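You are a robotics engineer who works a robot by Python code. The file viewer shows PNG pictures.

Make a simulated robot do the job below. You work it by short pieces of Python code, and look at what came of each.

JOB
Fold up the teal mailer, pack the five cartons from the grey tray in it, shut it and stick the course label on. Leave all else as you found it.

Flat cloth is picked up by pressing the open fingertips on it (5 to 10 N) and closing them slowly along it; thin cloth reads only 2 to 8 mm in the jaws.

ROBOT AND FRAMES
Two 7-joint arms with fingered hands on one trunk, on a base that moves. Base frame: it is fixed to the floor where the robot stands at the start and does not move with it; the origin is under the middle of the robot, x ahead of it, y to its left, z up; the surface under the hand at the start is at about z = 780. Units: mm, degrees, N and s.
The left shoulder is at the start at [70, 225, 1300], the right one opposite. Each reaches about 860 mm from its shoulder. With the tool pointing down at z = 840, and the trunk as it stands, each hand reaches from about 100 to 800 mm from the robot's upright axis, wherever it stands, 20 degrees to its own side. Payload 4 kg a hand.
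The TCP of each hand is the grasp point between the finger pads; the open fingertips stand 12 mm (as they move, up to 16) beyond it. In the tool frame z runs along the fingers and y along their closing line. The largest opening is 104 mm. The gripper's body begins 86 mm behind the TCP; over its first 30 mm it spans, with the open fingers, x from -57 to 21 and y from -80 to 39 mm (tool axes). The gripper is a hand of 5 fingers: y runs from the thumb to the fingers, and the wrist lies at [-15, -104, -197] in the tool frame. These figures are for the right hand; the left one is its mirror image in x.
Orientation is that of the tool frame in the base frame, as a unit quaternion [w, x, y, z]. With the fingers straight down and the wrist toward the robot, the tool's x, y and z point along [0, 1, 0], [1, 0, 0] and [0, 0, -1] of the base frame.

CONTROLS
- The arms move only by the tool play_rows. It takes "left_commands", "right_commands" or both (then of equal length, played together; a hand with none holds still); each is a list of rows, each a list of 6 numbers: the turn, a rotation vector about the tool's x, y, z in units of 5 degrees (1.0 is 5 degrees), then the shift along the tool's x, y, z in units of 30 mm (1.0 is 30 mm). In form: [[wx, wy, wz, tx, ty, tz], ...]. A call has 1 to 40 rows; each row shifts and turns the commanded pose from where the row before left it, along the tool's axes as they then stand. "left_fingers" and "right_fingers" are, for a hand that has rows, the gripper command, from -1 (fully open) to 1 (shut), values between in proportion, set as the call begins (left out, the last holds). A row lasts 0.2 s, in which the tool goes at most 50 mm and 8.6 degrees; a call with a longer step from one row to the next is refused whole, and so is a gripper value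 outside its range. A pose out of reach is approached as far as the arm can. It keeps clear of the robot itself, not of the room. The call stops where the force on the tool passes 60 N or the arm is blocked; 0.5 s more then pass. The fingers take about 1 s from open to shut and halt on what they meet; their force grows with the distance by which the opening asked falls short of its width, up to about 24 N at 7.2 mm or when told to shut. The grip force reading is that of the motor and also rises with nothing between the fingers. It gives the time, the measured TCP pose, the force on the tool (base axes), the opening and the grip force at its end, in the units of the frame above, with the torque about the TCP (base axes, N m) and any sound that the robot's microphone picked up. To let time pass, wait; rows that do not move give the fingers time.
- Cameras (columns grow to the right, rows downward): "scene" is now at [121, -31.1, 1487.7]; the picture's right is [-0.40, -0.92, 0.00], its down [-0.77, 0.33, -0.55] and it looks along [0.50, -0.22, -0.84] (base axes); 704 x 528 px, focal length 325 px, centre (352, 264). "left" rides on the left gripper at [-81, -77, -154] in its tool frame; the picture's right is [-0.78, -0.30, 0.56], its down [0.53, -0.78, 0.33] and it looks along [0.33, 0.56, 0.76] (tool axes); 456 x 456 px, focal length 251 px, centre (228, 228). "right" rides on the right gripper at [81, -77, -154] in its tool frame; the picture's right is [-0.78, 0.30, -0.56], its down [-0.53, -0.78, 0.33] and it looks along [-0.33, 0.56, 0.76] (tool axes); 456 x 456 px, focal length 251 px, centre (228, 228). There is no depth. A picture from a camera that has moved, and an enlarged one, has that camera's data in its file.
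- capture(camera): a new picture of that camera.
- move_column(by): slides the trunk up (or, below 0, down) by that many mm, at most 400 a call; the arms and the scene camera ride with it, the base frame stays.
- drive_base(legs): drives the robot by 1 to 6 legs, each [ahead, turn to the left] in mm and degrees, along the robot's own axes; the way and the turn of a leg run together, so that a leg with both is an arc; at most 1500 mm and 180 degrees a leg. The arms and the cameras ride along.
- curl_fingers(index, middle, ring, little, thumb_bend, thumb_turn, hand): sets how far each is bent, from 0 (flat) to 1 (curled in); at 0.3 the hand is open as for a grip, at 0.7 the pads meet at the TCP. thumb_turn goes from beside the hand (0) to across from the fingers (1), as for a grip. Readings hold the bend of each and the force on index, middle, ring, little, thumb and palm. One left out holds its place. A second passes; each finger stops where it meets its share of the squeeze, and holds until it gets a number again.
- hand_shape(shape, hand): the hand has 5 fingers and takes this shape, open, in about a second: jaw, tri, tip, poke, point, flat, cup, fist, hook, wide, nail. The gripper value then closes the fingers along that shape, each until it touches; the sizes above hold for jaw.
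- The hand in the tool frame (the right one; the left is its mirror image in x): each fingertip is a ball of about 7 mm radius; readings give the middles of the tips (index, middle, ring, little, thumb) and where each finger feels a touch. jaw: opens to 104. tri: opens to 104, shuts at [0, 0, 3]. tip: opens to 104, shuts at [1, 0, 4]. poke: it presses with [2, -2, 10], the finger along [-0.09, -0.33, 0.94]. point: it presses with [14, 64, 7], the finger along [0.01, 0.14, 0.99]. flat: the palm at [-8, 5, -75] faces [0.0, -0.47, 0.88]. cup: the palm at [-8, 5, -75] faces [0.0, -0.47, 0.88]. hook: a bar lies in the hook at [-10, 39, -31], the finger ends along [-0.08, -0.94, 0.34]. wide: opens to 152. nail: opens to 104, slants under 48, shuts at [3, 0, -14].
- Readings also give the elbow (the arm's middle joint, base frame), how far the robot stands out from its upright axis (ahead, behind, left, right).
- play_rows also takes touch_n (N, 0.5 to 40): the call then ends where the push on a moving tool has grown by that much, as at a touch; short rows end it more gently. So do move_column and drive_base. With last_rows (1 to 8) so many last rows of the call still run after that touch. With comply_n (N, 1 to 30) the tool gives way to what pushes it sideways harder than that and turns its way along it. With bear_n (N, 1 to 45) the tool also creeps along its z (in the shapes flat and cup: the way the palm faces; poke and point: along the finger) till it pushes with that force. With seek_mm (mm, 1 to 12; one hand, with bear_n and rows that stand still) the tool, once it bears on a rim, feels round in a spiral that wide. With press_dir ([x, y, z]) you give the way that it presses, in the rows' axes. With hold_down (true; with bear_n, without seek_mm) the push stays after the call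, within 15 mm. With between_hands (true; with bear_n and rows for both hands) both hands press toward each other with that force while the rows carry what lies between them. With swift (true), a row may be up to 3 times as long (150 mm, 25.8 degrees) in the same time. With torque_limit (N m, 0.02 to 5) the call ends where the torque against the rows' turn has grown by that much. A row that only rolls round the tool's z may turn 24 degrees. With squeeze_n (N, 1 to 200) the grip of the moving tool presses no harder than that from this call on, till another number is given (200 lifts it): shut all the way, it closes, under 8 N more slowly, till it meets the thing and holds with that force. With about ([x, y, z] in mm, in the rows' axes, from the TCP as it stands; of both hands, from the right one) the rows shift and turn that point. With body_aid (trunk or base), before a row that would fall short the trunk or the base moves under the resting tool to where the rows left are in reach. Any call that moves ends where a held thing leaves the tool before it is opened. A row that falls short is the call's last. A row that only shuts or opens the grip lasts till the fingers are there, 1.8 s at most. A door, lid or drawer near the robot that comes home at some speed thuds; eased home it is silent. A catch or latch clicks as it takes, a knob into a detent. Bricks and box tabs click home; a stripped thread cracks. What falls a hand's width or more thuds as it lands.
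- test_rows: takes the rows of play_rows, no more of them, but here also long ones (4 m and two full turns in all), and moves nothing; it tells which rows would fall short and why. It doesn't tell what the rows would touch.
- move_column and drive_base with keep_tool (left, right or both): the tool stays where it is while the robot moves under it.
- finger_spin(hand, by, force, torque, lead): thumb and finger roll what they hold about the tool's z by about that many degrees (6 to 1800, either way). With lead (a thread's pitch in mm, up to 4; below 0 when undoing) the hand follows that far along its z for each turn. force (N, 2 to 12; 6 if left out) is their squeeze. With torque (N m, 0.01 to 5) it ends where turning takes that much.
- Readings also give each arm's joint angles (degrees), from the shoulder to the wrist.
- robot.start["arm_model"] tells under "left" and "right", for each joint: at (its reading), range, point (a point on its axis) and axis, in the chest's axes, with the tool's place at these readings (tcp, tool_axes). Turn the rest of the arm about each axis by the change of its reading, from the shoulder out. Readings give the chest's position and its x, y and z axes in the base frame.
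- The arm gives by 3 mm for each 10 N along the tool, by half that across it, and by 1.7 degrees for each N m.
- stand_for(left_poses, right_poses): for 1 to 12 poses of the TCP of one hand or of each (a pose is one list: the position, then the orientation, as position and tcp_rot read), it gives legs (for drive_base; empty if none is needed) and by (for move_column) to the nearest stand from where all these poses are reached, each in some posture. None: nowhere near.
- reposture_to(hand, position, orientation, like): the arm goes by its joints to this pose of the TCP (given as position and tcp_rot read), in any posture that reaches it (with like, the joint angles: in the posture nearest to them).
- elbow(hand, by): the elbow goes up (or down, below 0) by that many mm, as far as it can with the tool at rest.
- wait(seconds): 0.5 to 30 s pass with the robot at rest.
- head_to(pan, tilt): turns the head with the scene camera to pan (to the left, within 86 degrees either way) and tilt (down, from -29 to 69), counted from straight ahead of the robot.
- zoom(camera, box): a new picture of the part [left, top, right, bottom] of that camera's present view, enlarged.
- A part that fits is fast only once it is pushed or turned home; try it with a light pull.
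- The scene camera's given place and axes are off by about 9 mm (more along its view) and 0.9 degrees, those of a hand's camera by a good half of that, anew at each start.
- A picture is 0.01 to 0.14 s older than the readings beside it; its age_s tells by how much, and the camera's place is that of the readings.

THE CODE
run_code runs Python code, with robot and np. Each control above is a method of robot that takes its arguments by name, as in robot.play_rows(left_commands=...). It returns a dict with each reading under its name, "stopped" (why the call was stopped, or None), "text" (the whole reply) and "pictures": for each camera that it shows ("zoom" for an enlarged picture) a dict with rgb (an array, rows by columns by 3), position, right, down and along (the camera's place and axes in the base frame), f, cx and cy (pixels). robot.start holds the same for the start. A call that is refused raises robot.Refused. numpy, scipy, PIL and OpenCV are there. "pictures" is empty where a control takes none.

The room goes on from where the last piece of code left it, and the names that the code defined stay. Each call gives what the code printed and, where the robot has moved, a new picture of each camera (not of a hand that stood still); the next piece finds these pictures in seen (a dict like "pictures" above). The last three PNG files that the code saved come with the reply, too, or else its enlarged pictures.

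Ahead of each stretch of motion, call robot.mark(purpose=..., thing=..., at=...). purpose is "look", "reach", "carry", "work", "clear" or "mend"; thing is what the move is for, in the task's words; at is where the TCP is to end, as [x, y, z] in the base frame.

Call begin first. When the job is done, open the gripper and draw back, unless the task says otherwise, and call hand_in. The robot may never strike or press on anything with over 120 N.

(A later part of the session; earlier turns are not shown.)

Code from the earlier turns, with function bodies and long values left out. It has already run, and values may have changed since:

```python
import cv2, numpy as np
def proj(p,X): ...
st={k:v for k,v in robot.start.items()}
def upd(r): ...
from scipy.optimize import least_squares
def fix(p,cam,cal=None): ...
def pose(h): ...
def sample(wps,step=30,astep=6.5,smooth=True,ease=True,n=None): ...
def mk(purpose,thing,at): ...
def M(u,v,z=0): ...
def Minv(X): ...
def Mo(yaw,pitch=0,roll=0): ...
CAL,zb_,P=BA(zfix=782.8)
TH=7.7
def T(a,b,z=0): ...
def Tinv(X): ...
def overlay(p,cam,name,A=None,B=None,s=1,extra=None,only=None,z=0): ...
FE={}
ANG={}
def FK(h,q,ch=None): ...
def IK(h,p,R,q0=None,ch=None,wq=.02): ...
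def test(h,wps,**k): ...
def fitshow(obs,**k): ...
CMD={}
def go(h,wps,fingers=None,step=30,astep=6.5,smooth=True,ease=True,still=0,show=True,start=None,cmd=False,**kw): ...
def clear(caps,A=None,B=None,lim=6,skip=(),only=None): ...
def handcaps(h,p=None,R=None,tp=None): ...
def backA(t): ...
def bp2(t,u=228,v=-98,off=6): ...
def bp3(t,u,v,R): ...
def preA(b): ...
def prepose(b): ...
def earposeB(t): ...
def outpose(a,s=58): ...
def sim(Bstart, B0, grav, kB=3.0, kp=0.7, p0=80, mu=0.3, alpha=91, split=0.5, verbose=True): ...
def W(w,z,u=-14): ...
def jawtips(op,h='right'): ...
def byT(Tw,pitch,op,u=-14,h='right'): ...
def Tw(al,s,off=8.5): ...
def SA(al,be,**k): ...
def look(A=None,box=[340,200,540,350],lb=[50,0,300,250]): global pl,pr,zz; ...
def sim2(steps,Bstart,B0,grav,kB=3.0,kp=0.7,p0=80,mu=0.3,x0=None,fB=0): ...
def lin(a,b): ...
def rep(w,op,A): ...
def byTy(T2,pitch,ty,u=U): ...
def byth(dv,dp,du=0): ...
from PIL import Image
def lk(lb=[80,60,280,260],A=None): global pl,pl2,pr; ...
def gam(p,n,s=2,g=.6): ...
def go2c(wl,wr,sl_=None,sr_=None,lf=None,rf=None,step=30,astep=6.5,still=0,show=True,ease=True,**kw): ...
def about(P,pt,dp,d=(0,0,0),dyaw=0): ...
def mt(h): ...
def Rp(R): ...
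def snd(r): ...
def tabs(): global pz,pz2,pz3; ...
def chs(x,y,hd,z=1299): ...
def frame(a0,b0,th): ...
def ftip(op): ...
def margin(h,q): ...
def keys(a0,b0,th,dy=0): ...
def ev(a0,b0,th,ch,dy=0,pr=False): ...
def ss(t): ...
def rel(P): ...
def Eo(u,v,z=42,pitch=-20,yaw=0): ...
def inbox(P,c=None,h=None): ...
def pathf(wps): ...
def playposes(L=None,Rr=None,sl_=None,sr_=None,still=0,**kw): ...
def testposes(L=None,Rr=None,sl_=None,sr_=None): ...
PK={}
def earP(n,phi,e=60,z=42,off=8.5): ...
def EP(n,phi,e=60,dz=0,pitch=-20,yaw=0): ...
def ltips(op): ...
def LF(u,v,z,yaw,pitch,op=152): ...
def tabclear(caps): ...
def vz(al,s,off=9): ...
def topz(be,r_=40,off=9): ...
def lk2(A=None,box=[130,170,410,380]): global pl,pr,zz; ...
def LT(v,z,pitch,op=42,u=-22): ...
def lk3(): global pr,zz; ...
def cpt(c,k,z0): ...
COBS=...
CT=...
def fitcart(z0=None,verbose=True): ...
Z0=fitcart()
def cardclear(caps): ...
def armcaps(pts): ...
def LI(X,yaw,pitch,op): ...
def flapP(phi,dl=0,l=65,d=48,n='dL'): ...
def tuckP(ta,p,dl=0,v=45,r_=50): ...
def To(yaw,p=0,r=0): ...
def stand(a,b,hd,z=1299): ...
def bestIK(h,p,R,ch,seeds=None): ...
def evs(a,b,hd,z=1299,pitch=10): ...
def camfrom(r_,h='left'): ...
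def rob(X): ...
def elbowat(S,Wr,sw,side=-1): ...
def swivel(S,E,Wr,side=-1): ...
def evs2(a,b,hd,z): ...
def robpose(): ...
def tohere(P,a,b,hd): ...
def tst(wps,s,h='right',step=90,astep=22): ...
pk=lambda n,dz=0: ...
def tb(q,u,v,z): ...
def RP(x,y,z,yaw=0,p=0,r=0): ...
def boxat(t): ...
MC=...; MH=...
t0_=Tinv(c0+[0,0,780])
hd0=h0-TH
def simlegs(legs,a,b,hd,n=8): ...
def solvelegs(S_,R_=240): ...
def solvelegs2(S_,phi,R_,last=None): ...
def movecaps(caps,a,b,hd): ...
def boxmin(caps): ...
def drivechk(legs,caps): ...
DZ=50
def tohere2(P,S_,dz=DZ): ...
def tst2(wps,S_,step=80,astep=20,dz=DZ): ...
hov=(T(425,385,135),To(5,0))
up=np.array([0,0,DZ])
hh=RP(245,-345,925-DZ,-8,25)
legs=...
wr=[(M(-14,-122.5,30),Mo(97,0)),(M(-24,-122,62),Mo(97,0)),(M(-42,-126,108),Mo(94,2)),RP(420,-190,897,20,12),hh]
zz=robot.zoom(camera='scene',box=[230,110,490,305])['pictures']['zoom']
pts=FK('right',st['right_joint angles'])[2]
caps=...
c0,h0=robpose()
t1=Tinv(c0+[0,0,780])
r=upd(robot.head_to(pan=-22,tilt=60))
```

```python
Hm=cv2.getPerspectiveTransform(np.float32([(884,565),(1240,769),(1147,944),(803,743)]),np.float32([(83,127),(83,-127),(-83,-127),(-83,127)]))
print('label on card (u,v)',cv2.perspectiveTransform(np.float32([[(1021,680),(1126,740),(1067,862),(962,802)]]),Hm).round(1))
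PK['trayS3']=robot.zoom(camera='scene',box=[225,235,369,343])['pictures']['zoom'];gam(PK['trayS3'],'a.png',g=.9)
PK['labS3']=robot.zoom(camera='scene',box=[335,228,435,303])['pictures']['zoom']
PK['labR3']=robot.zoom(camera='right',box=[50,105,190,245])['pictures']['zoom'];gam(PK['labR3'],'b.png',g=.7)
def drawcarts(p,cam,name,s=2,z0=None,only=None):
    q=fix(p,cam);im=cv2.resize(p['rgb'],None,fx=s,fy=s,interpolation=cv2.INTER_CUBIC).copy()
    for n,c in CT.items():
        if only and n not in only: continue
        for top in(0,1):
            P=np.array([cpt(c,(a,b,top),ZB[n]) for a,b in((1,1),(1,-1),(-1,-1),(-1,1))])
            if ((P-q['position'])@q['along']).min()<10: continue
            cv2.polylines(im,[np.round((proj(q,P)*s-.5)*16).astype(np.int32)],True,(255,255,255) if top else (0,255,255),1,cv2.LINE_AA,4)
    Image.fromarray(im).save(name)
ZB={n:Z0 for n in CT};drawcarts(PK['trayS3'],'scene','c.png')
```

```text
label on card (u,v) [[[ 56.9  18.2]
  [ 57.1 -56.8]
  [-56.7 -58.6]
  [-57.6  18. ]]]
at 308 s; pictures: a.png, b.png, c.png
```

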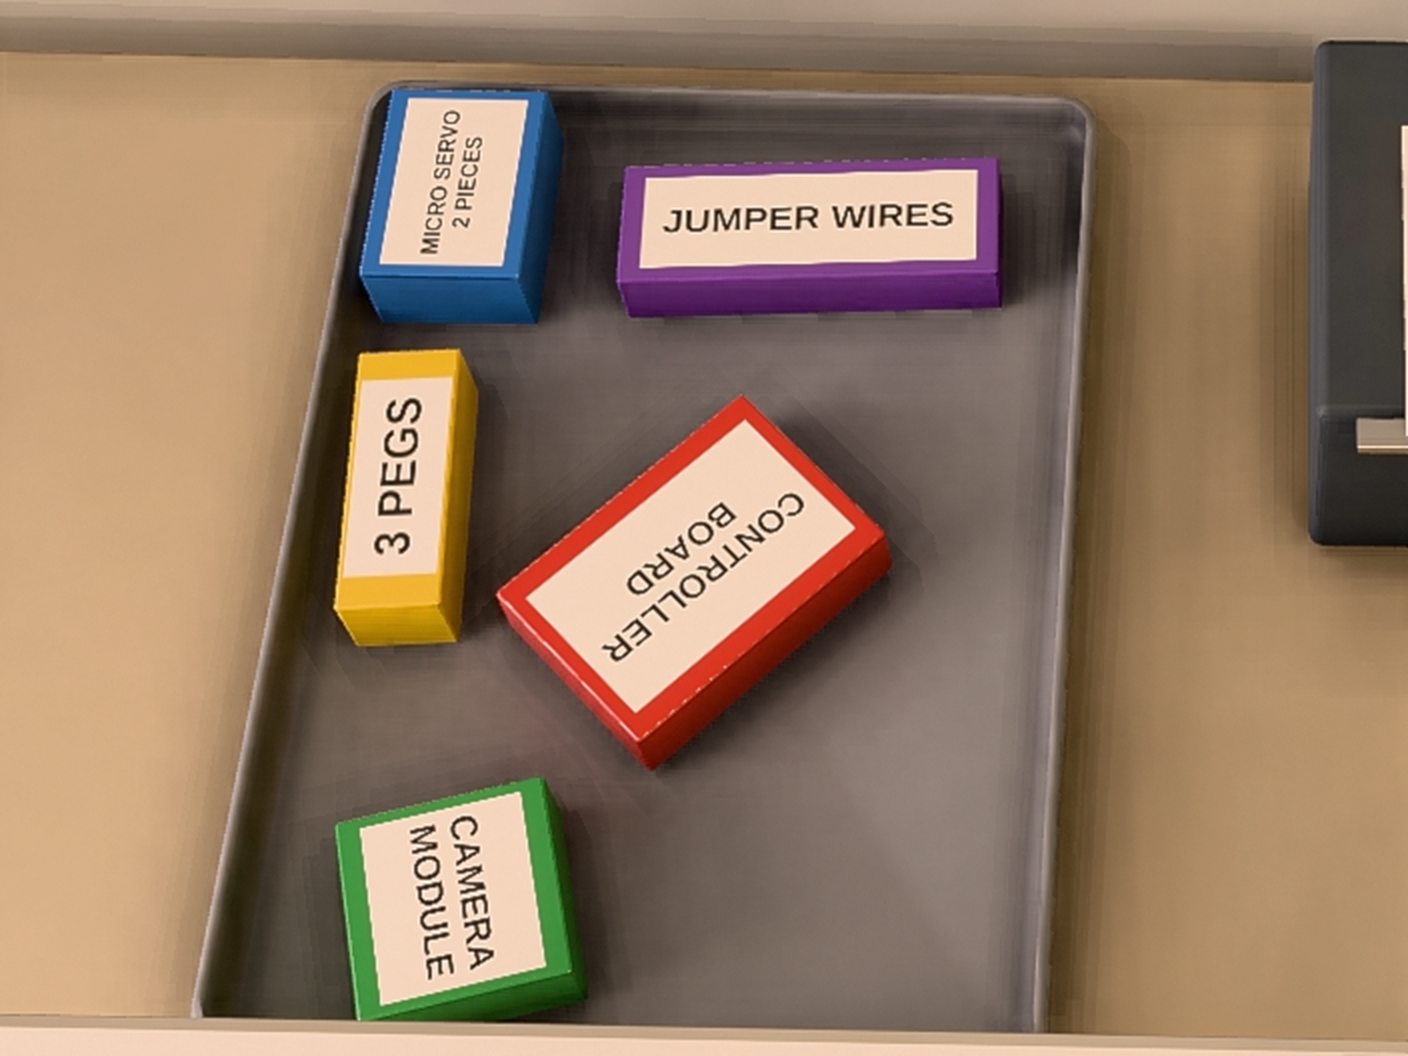

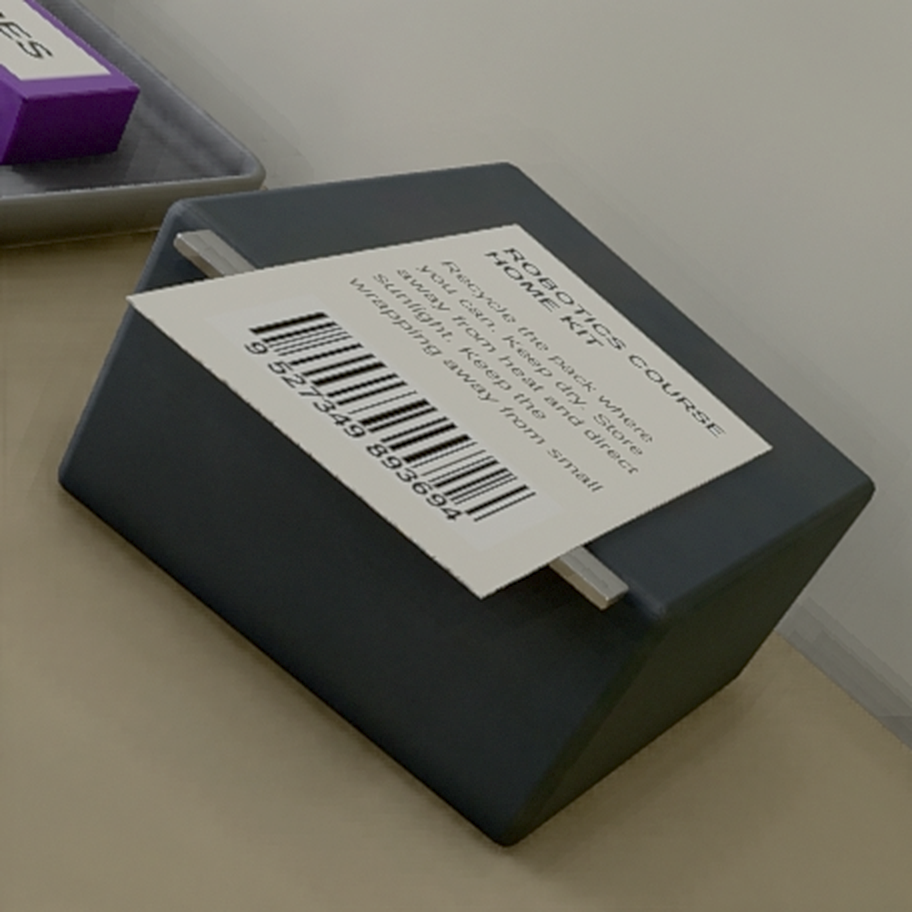

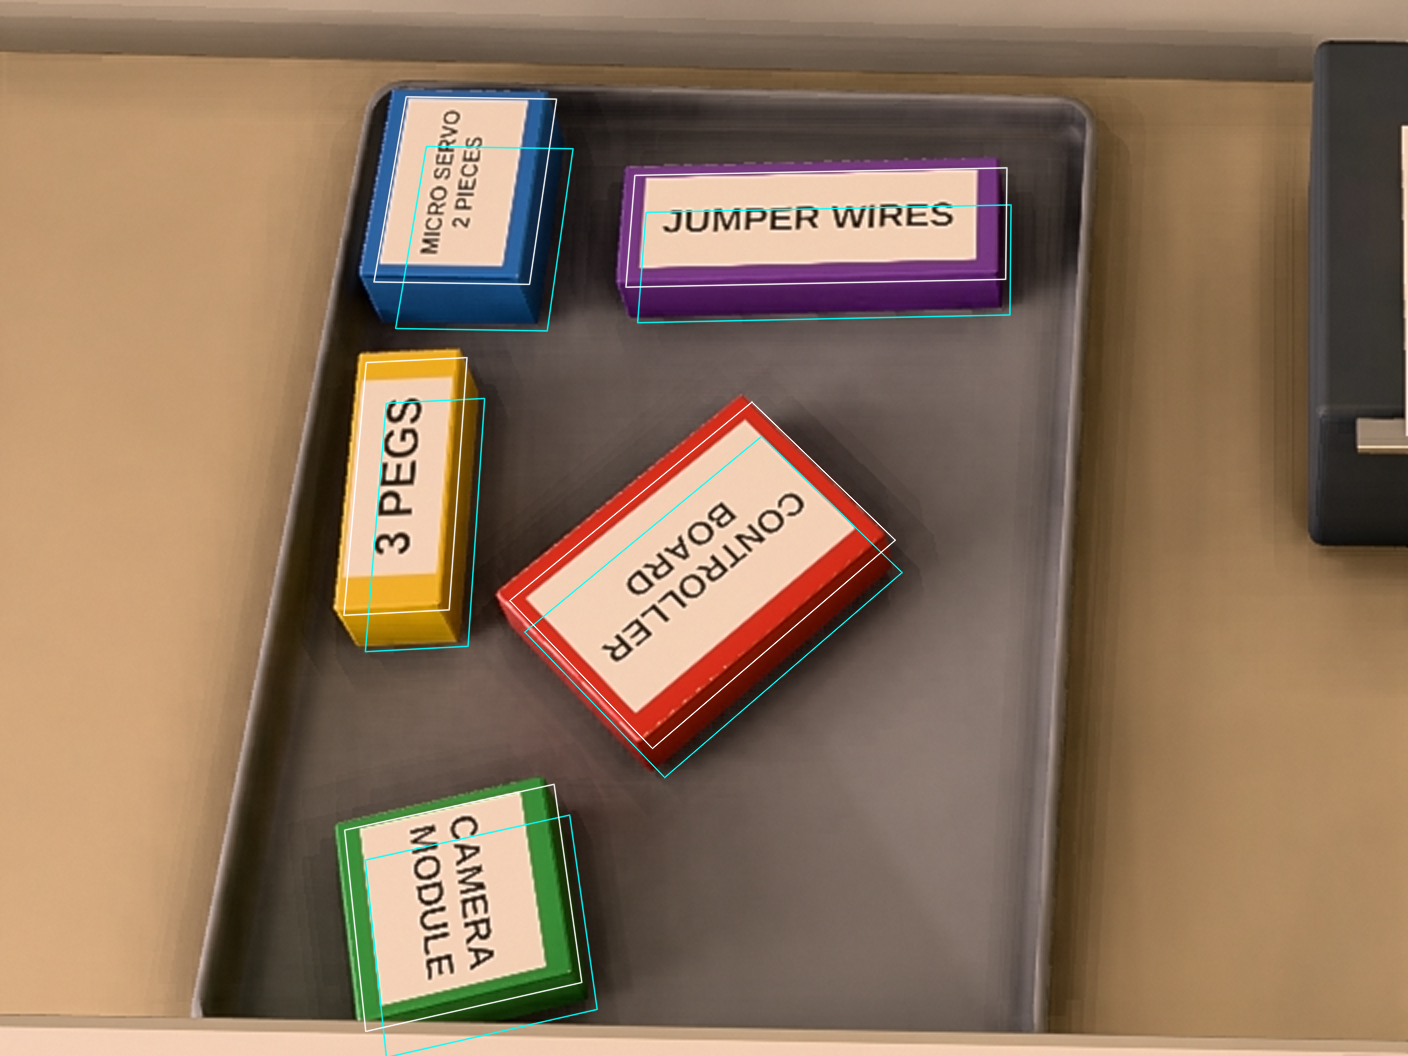

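```python
r=upd(robot.capture(camera='scene'));p=r['pictures']['scene'];PK['sc9']=p
print(r['text'][:2500])
gam(p,'a.png',2,.8)
print(CT,ZB,COBS.keys())
for n in COBS: print(n,[(a,b,len(d)) for a,b,d in COBS[n]])
print(FE); print(ANG)
print(CAL)
```

```text
taken
{'purple': array([811.1, 226.8, 100.3,  98.9,  34.3,  19.1]), 'blue': array([804.8, 319.3,   7.9,  57.2,  40.3,  24.9]), 'yellow': array([719.9, 311.5,  12.1,  70.5,  25.6,  22.5]), 'red': array([709.6, 233.3, -36.3,  78.4,  54.8,  19.3]), 'green': array([616.3, 268.5,  22.2,  49.8,  49.7,  20.8])} {'purple': np.float64(786.3803077345848), 'blue': np.float64(786.3803077345848), 'yellow': np.float64(786.3803077345848), 'red': np.float64(786.3803077345848), 'green': np.float64(786.3803077345848)} dict_keys(['purple', 'blue', 'yellow', 'red', 'green'])
purple [('trayL1', 'left', 7), ('trayS1', 'scene', 7)]
blue [('trayL1', 'left', 6), ('trayS1', 'scene', 6)]
yellow [('trayL1', 'left', 7)]
red [('trayL1', 'left', 6), ('trayS1', 'scene', 3)]
green [('trayL1', 'left', 5)]
{'LFslot_far': ('base', -26.6, 119.1), 'LFslot_near': ('base', -60, 119.1), 'LBslot_far': ('base', 60, 119.1), 'LBslot_near': ('base', 26.6, 119.1), 'Linner_far': ('iL', 75.5, 272.3), 'Linner_near': ('iL', -75.5, 272.3), 'LFear1': ('eFL', -134.3, 199.5), 'LFear2': ('eFL', -147, 175), 'LBear1': ('eBL', 134.3, 199.5), 'LBear2': ('eBL', 147, 175), 'LFear0': ('eFL', -88, 199.5), 'LBear0': ('eBL', 88, 199.5), 'FwallL': ('F', -152, 123), 'BwallL': ('B', 152, 123), 'notchL': ('F', -152, 12), 'lidL': ('lid', 311.5, 114.7), 'lid0L': ('lid', 152, 114.7), 'Lflap1': ('dL', 283, 176), 'Lflap2': ('dL', 222, 176), 'Louter_near': ('oL', -83, 197.3), 'Louter_far': ('oL', 83, 197.3), 'baseFL': ('base', -81.5, 123), 'baseBL': ('base', 81.5, 123), 'tuckL': ('tuck', 355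, 110), 'RFslot_far': ('base', -26.6, -119.1), 'RFslot_near': ('base', -60, -119.1), 'RBslot_far': ('base', 60, -119.1), 'RBslot_near': ('base', 26.6, -119.1), 'Rinner_far': ('iR', 75.5, -272.3), 'Rinner_near': ('iR', -75.5, -272.3), 'RFear1': ('eFR', -134.3, -199.5), 'RFear2': ('eFR', -147, -175), 'RBear1': ('eBR', 134.3, -199.5), 'RBear2': ('eBR', 147, -175), 'RFear0': ('eFR', -88, -199.5), 'RBear0': ('eBR', 88, -199.5), 'FwallR': ('F', -152, -123), 'BwallR': ('B', 152, -123), 'notchR': ('F', -152, -12), 'lidR': ('lid', 311.5, -114.7), 'lid0R': ('lid', 152, -114.7), 'Rflap1': ('dR', 283, -176), 'Rflap2': ('dR', 222, -176), 'Router_near': ('oR', -83, -197.3), 'Router_far': ('oR', 83, -197.3), 'baseFR': ('base', -81.5, -123), 'baseBR': ('base', 81.5, -123), 'tuckR': ('tuck', 355, -110), 'tuckR2': ('tuck', 377, -88), 'tuckL2': ('tuck', 377, 88)}
{'F': np.float64(86.59817876345441), 'eFR': 90, 'eFL': 90, 'B': np.float64(88.91922126077833), 'lid': np.float64(-2.2999753005619192), 'dR': 38, 'tuck': np.float64(61.65513008785865), 'dL': np.float64(55.172415661452604), 'eBR': 90, 'eBL': 90, 'oR': 90, 'sR': 90, 'iR': 90, 'oL': 90, 'sL': 90, 'iL': 90}
{'scene': array([ 6.4, -0.4,  5.4, -0.1,  0.4,  0. ]), 'left': array([-1. ,  0.1, -6.7,  0.2, -0.3,  0.1]), 'right': array([ 0.9,  0.2, -9. ,  0.1, -0.2, -0.1])}
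at 308 s; pictures: a.png
```

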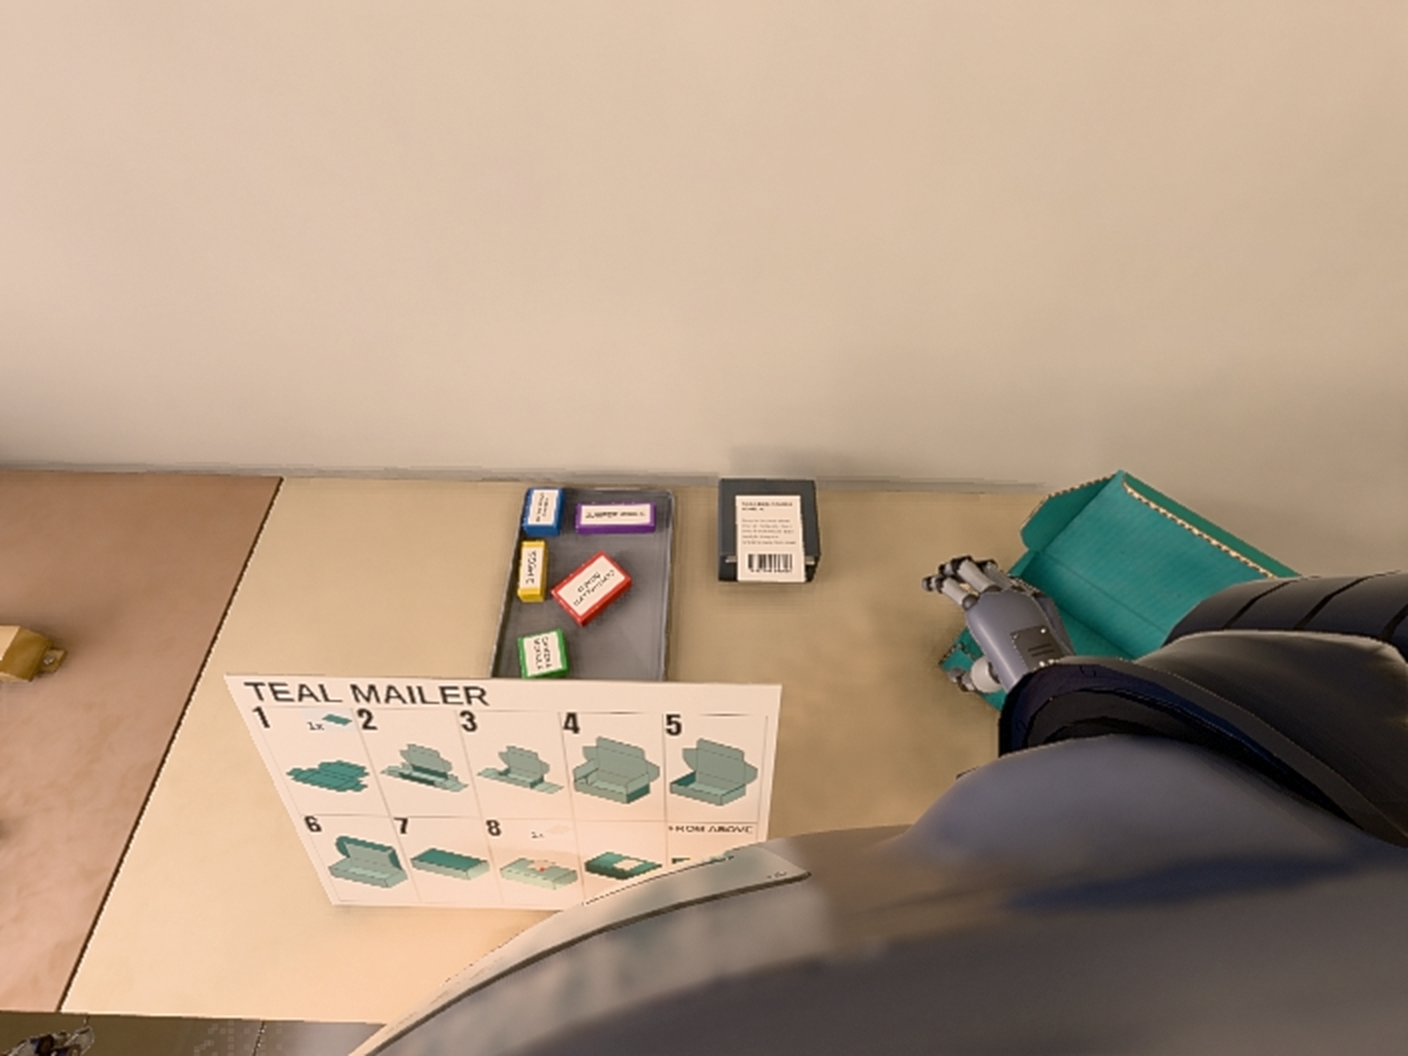

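```python
r=robot.zoom(camera='scene',box=[450,220,680,392]);p=r['pictures']['zoom'];PK['boxS3']=p
print(p['rgb'].shape)
overlay(p,'scene','a.png',s=2)
r=upd(robot.capture(camera='right'));p=r['pictures']['right'];PK['boxR3']=p
overlay(p,'right','b.png',s=2)
drawcarts(PK['trayS3'],'scene','c.png',2)
print(COBS)
```

```text
(528, 704, 3)
{'purple': [('trayL1', 'left', {(-1, -1, 1): (442, 67), (-1, 1, 1): (452, 168), (1, 1, 1): (264, 318), (1, -1, 1): (257, 232), (-1, 1, 0): (510, 202), (1, 1, 0): (326, 354), (-1, -1, 0): (500, 117)}), ('trayS1', 'scene', {(1, -1, 1): (403, 309), (-1, -1, 1): (706, 328), (-1, 1, 1): (665, 402), (1, 1, 1): (362, 380), (-1, -1, 0): (728, 378), (-1, 1, 0): (686, 448), (1, 1, 0): (386, 430)})], 'blue': [('trayL1', 'left', {(1, -1, 1): (197, 204), (-1, -1, 1): (204, 350), (-1, 1, 1): (140, 399), (1, 1, 1): (133, 257), (-1, -1, 0): (283, 393), (-1, 1, 0): (222, 437)}), ('trayS1', 'scene', {(1, 1, 1): (240, 238), (1, -1, 1): (360, 249), (-1, -1, 1): (277, 365), (-1, 1, 1): (154, 352), (1, -1, 0): (396, 312), (-1, -1, 0): (313, 427)})], 'yellow': [('trayL1', 'left', {(1, -1, 1): (194, 424), (-1, -1, 1): (212, 608), (-1, 1, 1): (172, 641), (1, 1, 1): (152, 462), (-1, -1, 0): (284, 636), (-1, 1, 0): (243, 668), (1, -1, 0): (266, 460)})], 'red': [('trayL1', 'left', {(1, 1, 1): (336, 362), (1, -1, 1): (420, 412), (-1, -1, 1): (328, 648), (-1, 1, 1): (246, 584), (1, -1, 0): (480, 451), (-1, -1, 0): (386, 672)}), ('trayS1', 'scene', {(1, 1, 1): (421, 459), (1, -1, 1): (486, 556), (1, -1, 0): (514, 605)})], 'green': [('trayL1', 'left', {(1, -1, 1): (280, 700), (-1, -1, 1): (312, 834), (1, 1, 1): (198, 784), (-1, -1, 0): (380, 842), (1, -1, 0): (348, 722)})]}
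at 308 s; pictures: a.png, b.png, c.png
```

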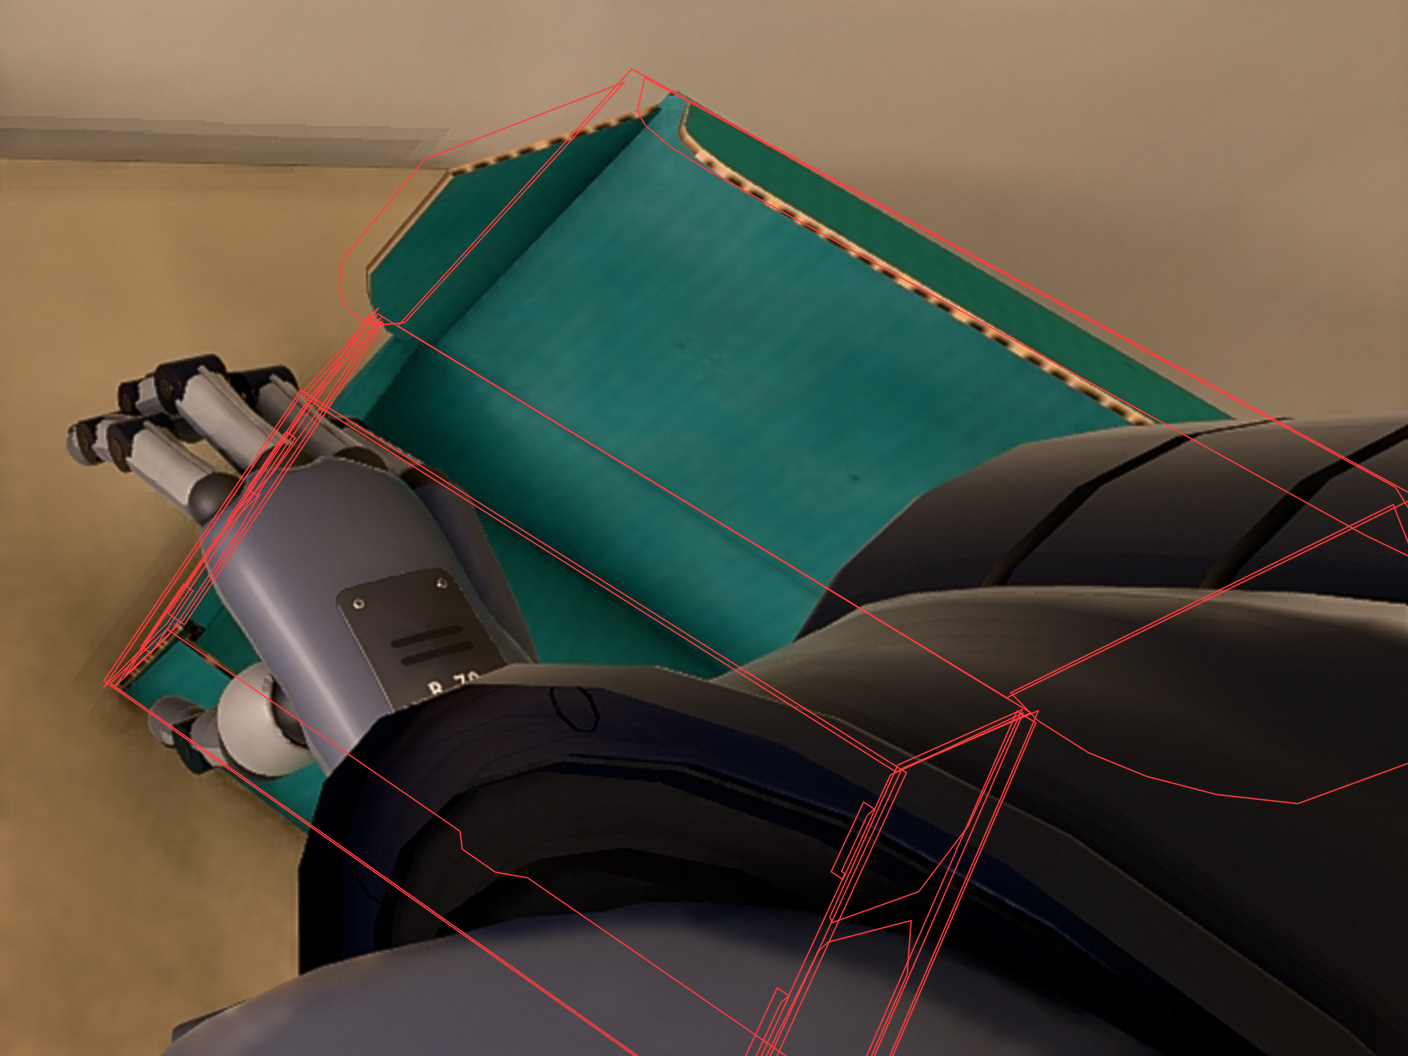

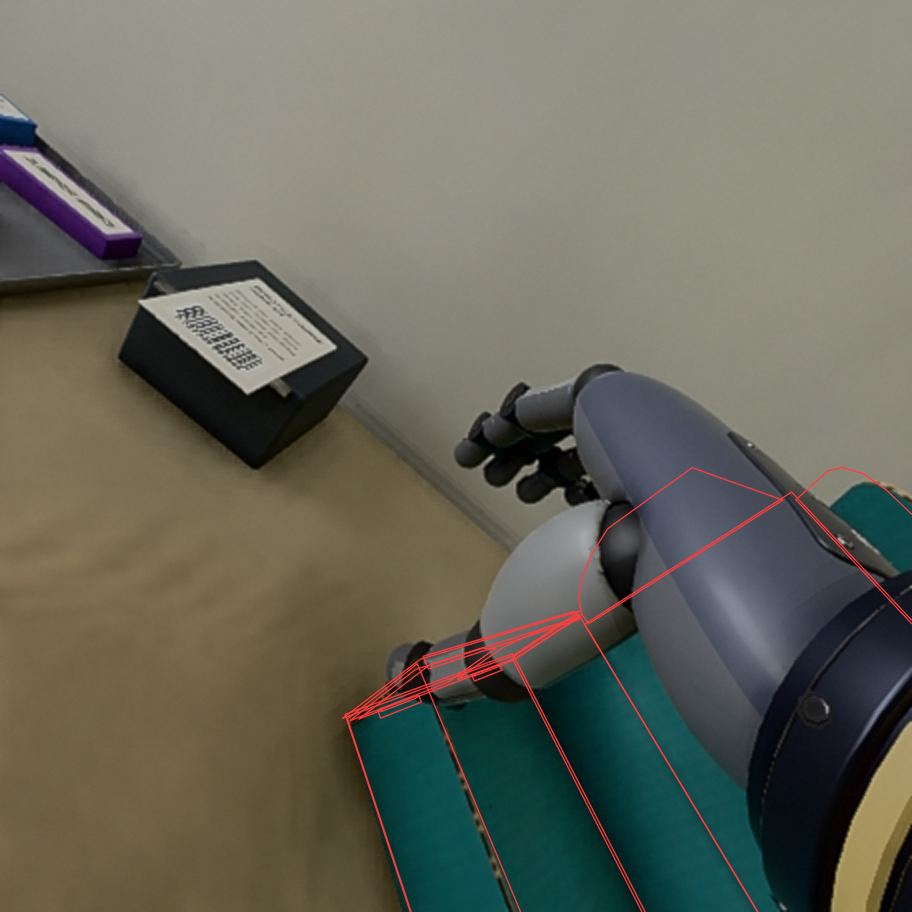

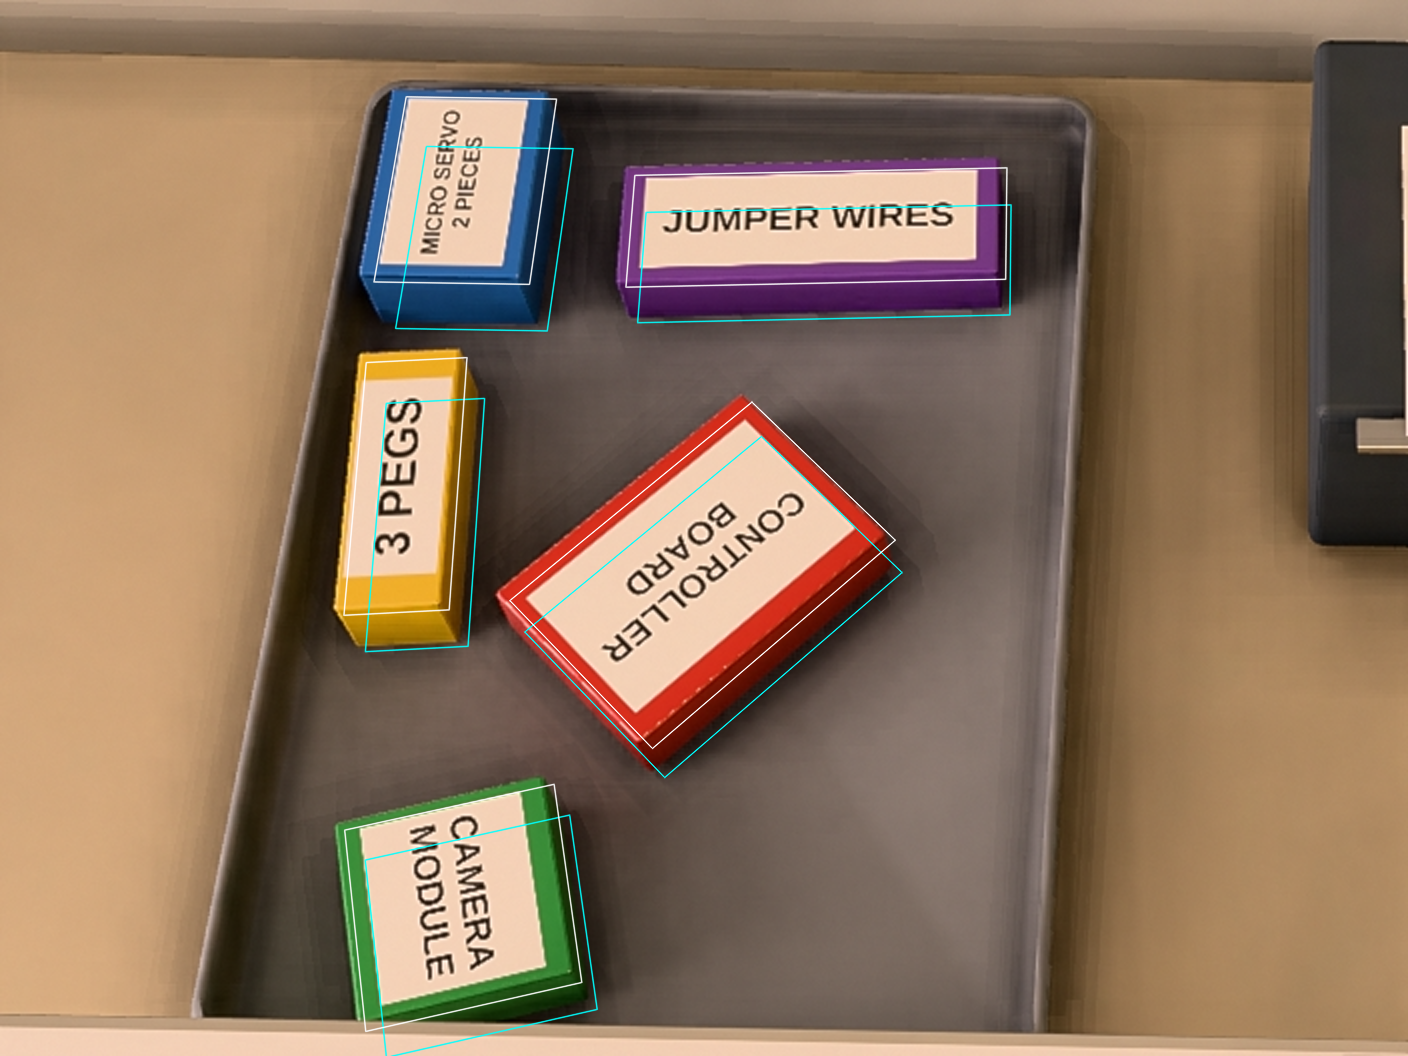

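```python
new={'blue':{(1,1,1):(392,89),(1,-1,1):(547,92),(-1,-1,1):(519,277),(-1,1,1):(359,272),(-1,1,0):(381,321),(-1,-1,0):(537,324)},
'purple':{(1,-1,1):(625,166),(-1,-1,1):(998,158),(-1,1,1):(997,270),(1,1,1):(616,281),(1,1,0):(628,317),(-1,1,0):(1001,306)},
'yellow':{(1,1,1):(358,352),(1,-1,1):(459,349),(-1,-1,1):(440,605),(-1,1,1):(334,609),(-1,1,0):(356,645),(-1,-1,0):(458,641)},
'red':{(1,1,1):(742,394),(1,-1,1):(885,533),(-1,-1,1):(640,741),(-1,1,1):(497,594),(1,-1,0):(891,565),(-1,-1,0):(653,770)},
'green':{(1,1,1):(335,824),(1,-1,1):(543,777),(-1,-1,1):(571,975),(-1,-1,0):(587,998)}}
for n in new:
    if not any(o[0]=='trayS3' for o in COBS[n]): COBS[n].append(('trayS3','scene',new[n]))
CT0={n:CT[n].copy() for n in CT}
def fitcart2(ns=None,z0=None,sig=3.,verbose=True):
    # each picture gets a free small 3D offset (prior sig mm)
    ns=ns or list(CT);pks=sorted({o[0] for n in ns for o in COBS[n]})
    x0=np.concatenate([CT[n] for n in ns]+[[785]]+[np.zeros(3*len(pks))]);m=6*len(ns)
    def f(x):
        res=[]
        for i,n in enumerate(ns):
            for pk_,cam,d in COBS[n]:
                q=fix(PK[pk_],cam);j=pks.index(pk_);q['position']=q['position']+x[m+1+3*j:m+4+3*j]
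                for k,uv in d.items():
                    X=cpt(x[6*i:6*i+6],k,x[m]);dist=(X-q['position'])@q['along']
                    res+=list((proj(q,X)-np.array(uv)/2)*dist/q['f']/.7)
        for j,pk_ in enumerate(pks): res+=list(x[m+1+3*j:m+4+3*j]/(sig*(.5 if 'R' in pk_ else 1)))
        return np.array(res+[(x[m]-(z0 or 784))*(10 if z0 else .3)])
    s=least_squares(f,x0,loss='soft_l1')
    for i,n in enumerate(ns): CT[n]=s.x[6*i:6*i+6];ZB[n]=s.x[m];print(n,CT[n].round(1),'table',Tinv(np.array([*CT[n][:2],780])).round(0)[:2])
    print('z0',s.x[m].round(1),'rms',np.sqrt(np.mean(s.fun**2)).round(2),np.abs(s.fun).max().round(1),{p_:s.x[m+1+3*j:m+4+3*j].round(1) for j,p_ in enumerate(pks)})
fitcart2()
fitshow([(PK['boxS3'],'scene',{'lidL':(672,92),'baseFL':(116,688),'FwallL':(190,630),'Lflap1':(450,174),'Lflap2':(367,268)},2),
 (PK['boxR3'],'right',{'baseFL':(349,720)},2)],free=['lid','dL'])
overlay(PK['boxS3'],'scene','a.png',s=2);overlay(PK['boxR3'],'right','b.png',s=2)
print(Tinv(MC),MH-TH)
```

```text
purple [814.2 230.2 100.4  99.4  34.8  19.2] table [540. 743.]
blue [807.6 323.6   7.6  57.2  41.   25. ] table [546. 837.]
yellow [722.3 314.9  12.   71.3  25.7  22.8] table [461. 839.]
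red [711.9 237.  -36.3  78.8  55.1  19.3] table [440. 764.]
green [618.3 271.9  22.6  49.4  49.7  21. ] table [352. 811.]
z0 784.1 rms 0.71 4.1 {'trayL1': array([-0.1, -1. ,  0.3]), 'trayS1': array([-0.2,  0.8,  0.5]), 'trayS3': array([ 0.3,  0.2, -1. ])}
c [ 682.3 -332.9] h -34.57 z/tilt [782.8   0.    0. ] {'lid': np.float64(-1.6), 'dL': np.float64(53.6)}
{'FwallL': (-5.9, 0.1)}
moved [-9.3 -3.   0. ] -3.57
[334.2 202.9   2.8] -42.26518506099755
at 308 s; pictures: a.png, b.png
```

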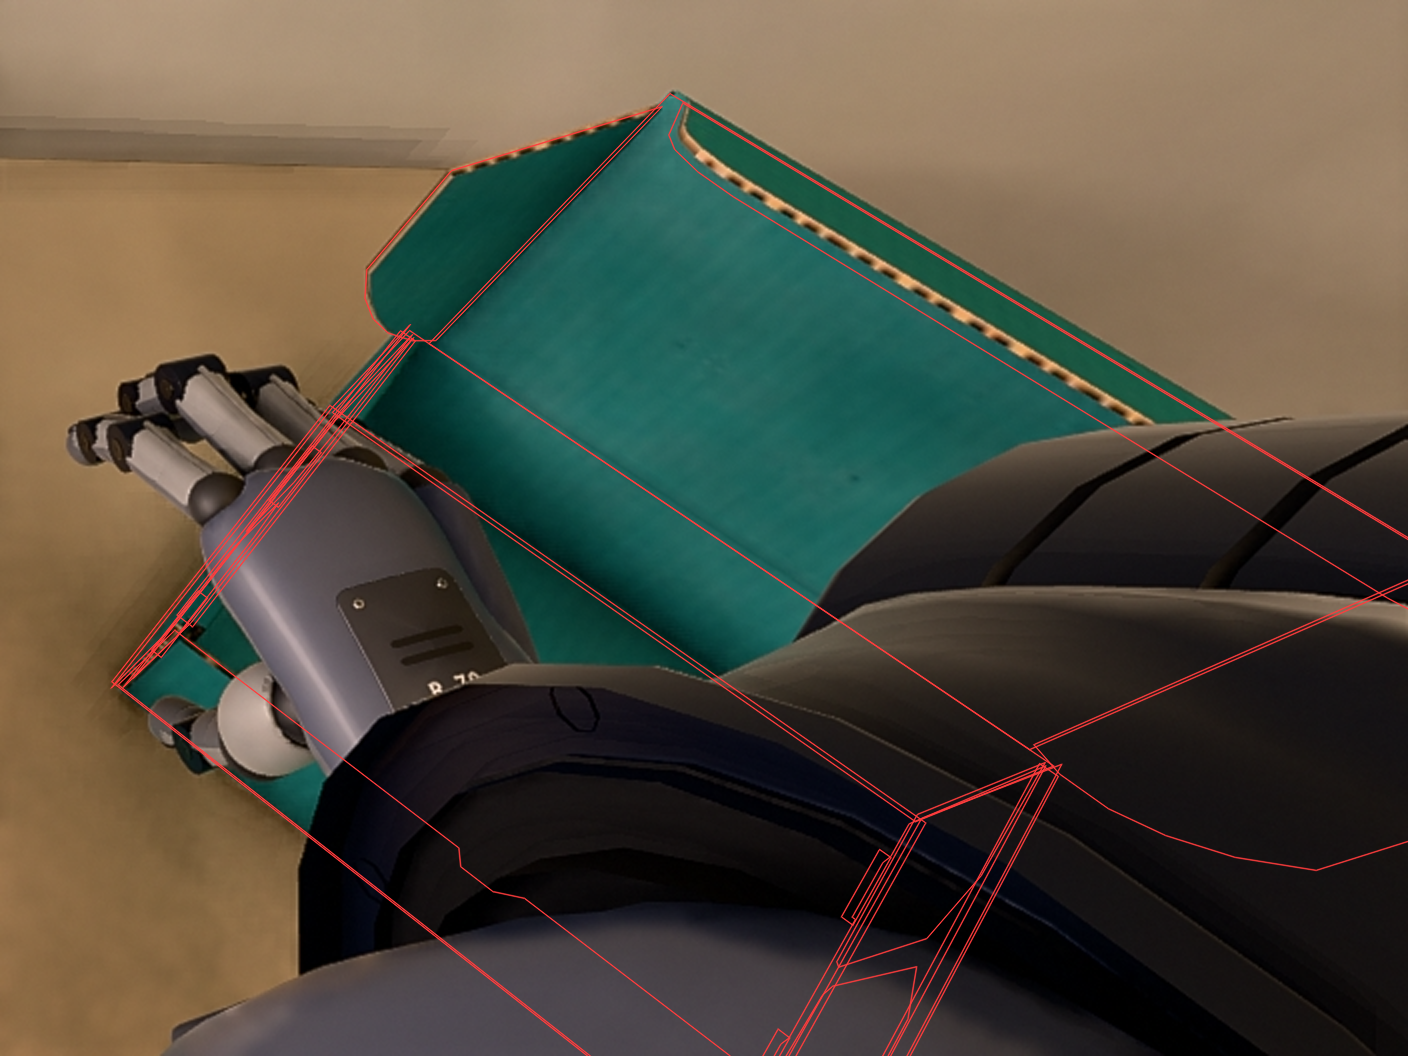

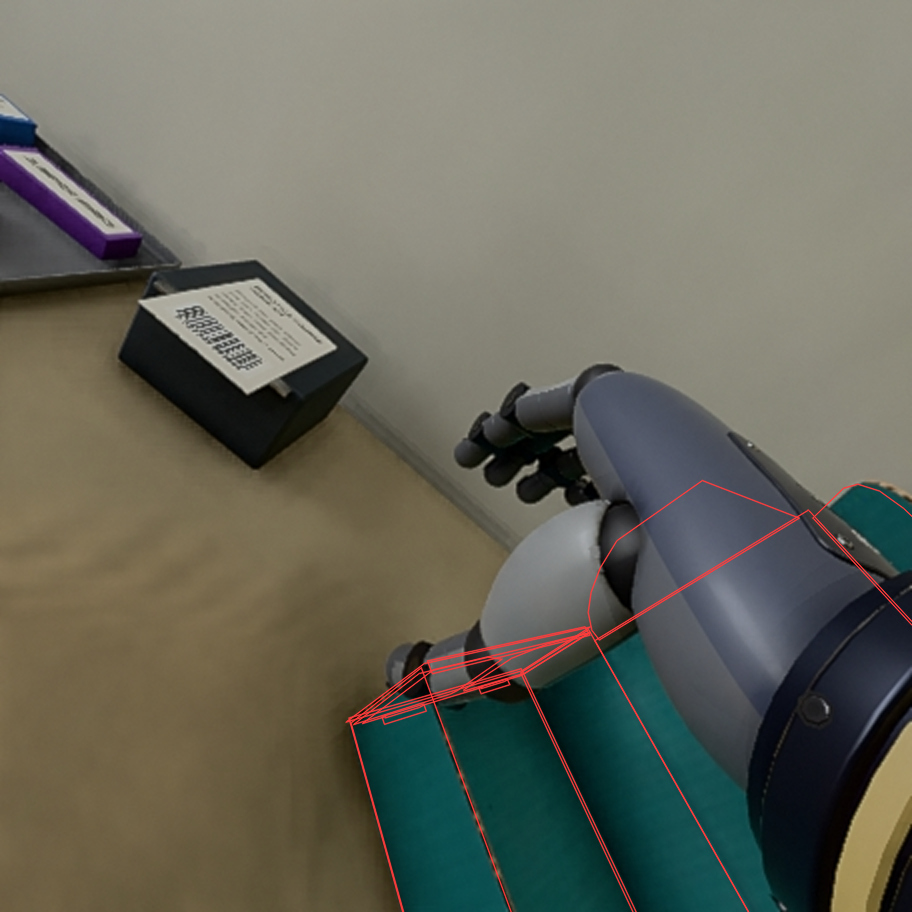

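```python
for op in (0,26,35,41,50,55,65,76,104): print(op,jawtips(op,'right').round(1).tolist())
print(st['right_fingertips'] if 'right_fingertips' in st else [k for k in st])
```

```text
0 [[6.0, 7.0, 4.0], [-11.0, 7.0, 4.0], [-27.0, 8.0, 0.0], [-42.0, 10.0, -12.0], [0.0, -8.0, 3.0]]
26 [[5.9, 19.9, 3.8], [-11.1, 20.1, 4.0], [-27.2, 20.8, 0.0], [-42.3, 21.8, -13.8], [0.0, -20.8, 2.8]]
35 [[5.9, 24.3, 3.7], [-11.1, 24.6, 4.0], [-27.2, 25.2, 0.0], [-42.4, 25.8, -14.4], [0.0, -25.3, 2.7]]
41 [[5.8, 27.3, 3.7], [-11.1, 27.6, 4.0], [-27.3, 28.2, 0.0], [-42.5, 28.5, -14.8], [0.0, -28.3, 2.7]]
50 [[5.8, 31.8, 3.6], [-11.1, 32.1, 4.0], [-27.3, 32.6, 0.0], [-42.6, 32.6, -15.4], [0.0, -32.7, 2.6]]
55 [[5.8, 34.2, 3.6], [-11.2, 34.7, 4.0], [-27.4, 35.1, 0.0], [-42.7, 34.9, -15.7], [0.0, -35.2, 2.6]]
65 [[5.8, 39.2, 3.5], [-11.2, 39.7, 4.0], [-27.4, 40.0, 0.0], [-42.8, 39.4, -16.4], [0.0, -40.1, 2.5]]
76 [[5.7, 44.6, 3.4], [-11.2, 45.2, 4.0], [-27.5, 45.4, 0.0], [-42.9, 44.3, -17.1], [0.0, -45.6, 2.4]]
104 [[5.6, 58.5, 3.2], [-11.3, 59.3, 4.0], [-27.7, 59.2, 0.0], [-43.3, 57.0, -19.0], [0.0, -59.4, 2.2]]
[[6.5, 44.5, 3.9], [-10.9, 45.3, 4.9], [-27.7, 45.0, 0.0], [-42.5, 47.5, -13.9], [0.3, -46.0, 3.1]]
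at 308 s; pictures: none, as the robot has not moved
```

```python
ANG['tuck']=57.
for h in('left','right'): CMD[h]=pose(h)
print(Tinv(pose('right')[0]),Minv(pose('right')[0]),rel(pose('right')[1]) if 0 else '')
def boxd(X,lo,hi):
    d=np.maximum(np.maximum(lo-X,X-hi),0);return np.linalg.norm(d,axis=-1)
DISP=(np.array([426,490,0.]),np.array([569,610,75.]))
def dispclear(caps):
    best=(999,'')
    for a,b,r_,n in caps:
        X=np.array([Tinv(x) for x in np.linspace(a,b,6)]);d=boxd(X,*DISP).min()-r_
        if d<best[0]: best=(round(d),n)
    return best
def heldcaps(p,R,n,xo=-6,zo=4.5):
    L,W,H=CT[n][3:6];C=[]
    for y in(-1,1):
        for z in(-1,1): C.append((p+R@np.array([xo-L/2,y*W/2,zo+z*H/2]),p+R@np.array([xo+L/2,y*W/2,zo+z*H/2]),0,'cart'))
    return C
def chk(wps,op,held=None,start=None,lim=10,h='right',step=25):
    S=sample([start or CMD[h]]+wps,step=step,astep=6,ease=False);out={};dm=(999,);cm=(999,)
    for i,(p,R) in enumerate(S):
        C=handcaps(h,p,R,jawtips(op,h))+(heldcaps(p,R,held) if held else [])
        for k,v in clear(C,lim=lim).items():
            if k not in out or v<out[k][0]: out[k]=(v,i)
        dm=min(dm,dispclear(C)+(i,));cm=min(cm,cardclear(C)+(i,))
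    print('n',len(S),'box',out,'disp',dm,'card',cm)
PL={'red':(-3,-50,0),'purple':(22,43,0),'yellow':(-32,45,0),'green':(-3,-52,19.3),'blue':(22,43,19.2)}
def pl(n,dz=0,du=0): u,v,z=PL[n];return (M(u+du,v+6,z+14+1.5+dz),Mo(0))
for n in PL:
    p,R=pl(n);W=CT[n][4]
    print(n,clear(handcaps('right',p,R,jawtips(W+10))+heldcaps(p,R,n),lim=15))
```

```text
[345.6 386.  144.4] [-114.8  143.2  141.6] 
red {'f0d-base': 5, 'f1d-base': 4, 'f2d-base': 8, 'thumb-base': 5, 'cart-base': 1}
purple {'f0d-base': 5, 'f1d-base': 4, 'f2d-base': 8, 'thumb-base': 4, 'cart-base': 1, 'f0p-B': 5, 'f0m-B': 6, 'f0d-B': 10, 'f1p-B': -3, 'f1m-B': -2, 'f1d-B': 5, 'f2p-B': 1, 'f2m-B': 2, 'f2d-B': 7, 'f3p-B': 15, 'f3m-B': 14, 'f0p-lid': 13, 'f0m-lid': 14, 'f1p-lid': 8, 'f1m-lid': 11, 'f2p-lid': 8, 'f2m-lid': 9}
yellow {'f0d-base': 5, 'f1m-base': 15, 'f1d-base': 4, 'f2d-base': 8, 'thumb-base': 4, 'cart-base': 0, 'thenar-F': 8, 'thumb-F': 14}
green {}
blue {'f0p-B': 4, 'f0m-B': 5, 'f0d-B': 8, 'f1p-B': -4, 'f1m-B': -3, 'f1d-B': 3, 'f2p-B': 2, 'f2m-B': 2, 'f2d-B': 5, 'f3m-B': 13, 'f3d-B': 14, 'f0p-lid': 4, 'f0m-lid': 5, 'f1p-lid': -4, 'f1m-lid': -3, 'f2p-lid': 1, 'f2m-lid': 2, 'f3m-lid': 13, 'f3d-lid': 14}
at 308 s; pictures: none, as the robot has not moved
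```

```python
PL.update({'purple':(17,43,0),'yellow':(-35,45,0),'blue':(14,43,19.2)})
PKY={'red':CT['red'][2]+90-TH,'purple':CT['purple'][2]-90-TH,'green':CT['green'][2]+90-TH,'blue':CT['blue'][2]+90-TH,'yellow':CT['yellow'][2]+90-TH};print(PKY)
def pk(n,dz=0,xo=-6,yo=0,p=0,r=0):
    R=To(PKY[n]);return (np.array([*CT[n][:2],798+dz])-R@np.array([xo,yo,0]),To(PKY[n],p,r))
via=(T(440,560,135),To(35,8))
wps=[via,pk('red',75)]
chk(wps,76);test('right',wps+[pk('red')])
def armchk(wps,q0=None,h='right',start=None):
    q=np.array(st[h+'_joint angles'] if q0 is None else q0,float);best=(999,);sw=[]
    for i,(p,R) in enumerate(sample([start or CMD[h]]+wps,step=50,astep=12,ease=False)):
        q,e=IK(h,p,R,q);pts=FK(h,q)[2];c=cardclear(armcaps(pts));best=min(best,c+(i,));sw.append((round(swivel(pts[1],pts[3],pts[5])),round(e)))
    print('arm-card',best,'swivel,err',sw,'J',q.round());return q
armchk(wps+[pk('red')])
```

```text
{'red': np.float64(45.98625310005644), 'purple': np.float64(2.7495625751368378), 'green': np.float64(104.85045916050096), 'blue': np.float64(89.92645879161599), 'yellow': np.float64(94.29295736517706)}
n 17 box {} disp (36, 'thumb', 11) card (27, 'cam', 6)
every row is in reach
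arm-card (21, 'fore', 9) swivel,err [(90, 0), (78, 0), (69, 0), (60, 0), (49, 0), (39, 0), (33, 0), (28, 0), (28, 0), (27, 0)] J [ 13.  14. -45.  87.   3. -52.  26.]
at 308 s; pictures: scene
```

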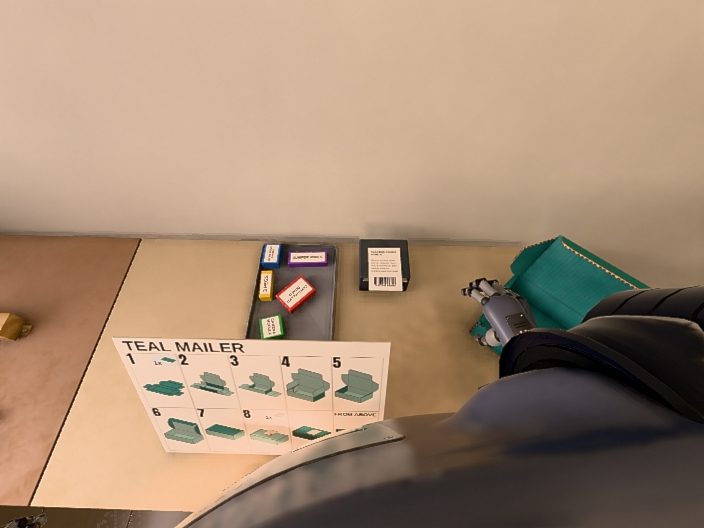

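```python
via=(T(472,535,135),To(38,6))
wps=[via,pk('red',80)]
chk(wps,76);armchk(wps)
mk('reach','red carton',pk('red')[0])
r=go('right',wps,step=40,astep=7,cmd=True)
def armnow(h='right'):
    pts=FK(h,np.array(st[h+'_joint angles'],float))[2];print('swivel',round(swivel(pts[1],pts[3],pts[5])),'card',cardclear(armcaps(pts)),cardclear(handcaps(h)),'chest',st.get('chest_position',st.get('chest')))
armnow()
p=robot.capture(camera='right')['pictures']['right'];PK['redR']=p;drawcarts(p,'right','a.png',2)
r=robot.zoom(camera='scene',box=[450,220,680,392]);p=r['pictures']['zoom'];PK['boxS4']=p;overlay(p,'scene','b.png',s=2)
```

```text
n 18 box {} disp (33, 'thumb', 12) card (41, 'cam', 17)
arm-card (34, 'fore', 8) swivel,err [(92, 0), (86, 0), (81, 0), (73, 0), (61, 0), (52, 0), (44, 0), (37, 0), (32, 0)] J [ 17.  18. -47. 101.   8. -65.  29.]
t 311.3 stopped: None
right p [707.6 241.7 877.2] q [-0.002, 0.312, 0.95, 0.0] F [-0.8, 0.3, -0.4] T [0.02, -0.05, -0.02] w 76.1 ff [0.0, 0.0, 0.0, 0.0, 0.0, 0.0] J [19.0, 19.7, -50.6, 100.8, 8.6, -65.1, 32.0]
{"right joints allow a turn about the tool's z of": [70.0, -200.0]}
 rows 13 err [ 0.5  1.2 -0.8] 0.2
swivel 35 card (40, 'fore') (42, 'cam') chest None
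at 311 s; pictures: scene, right, a.png, b.png
```

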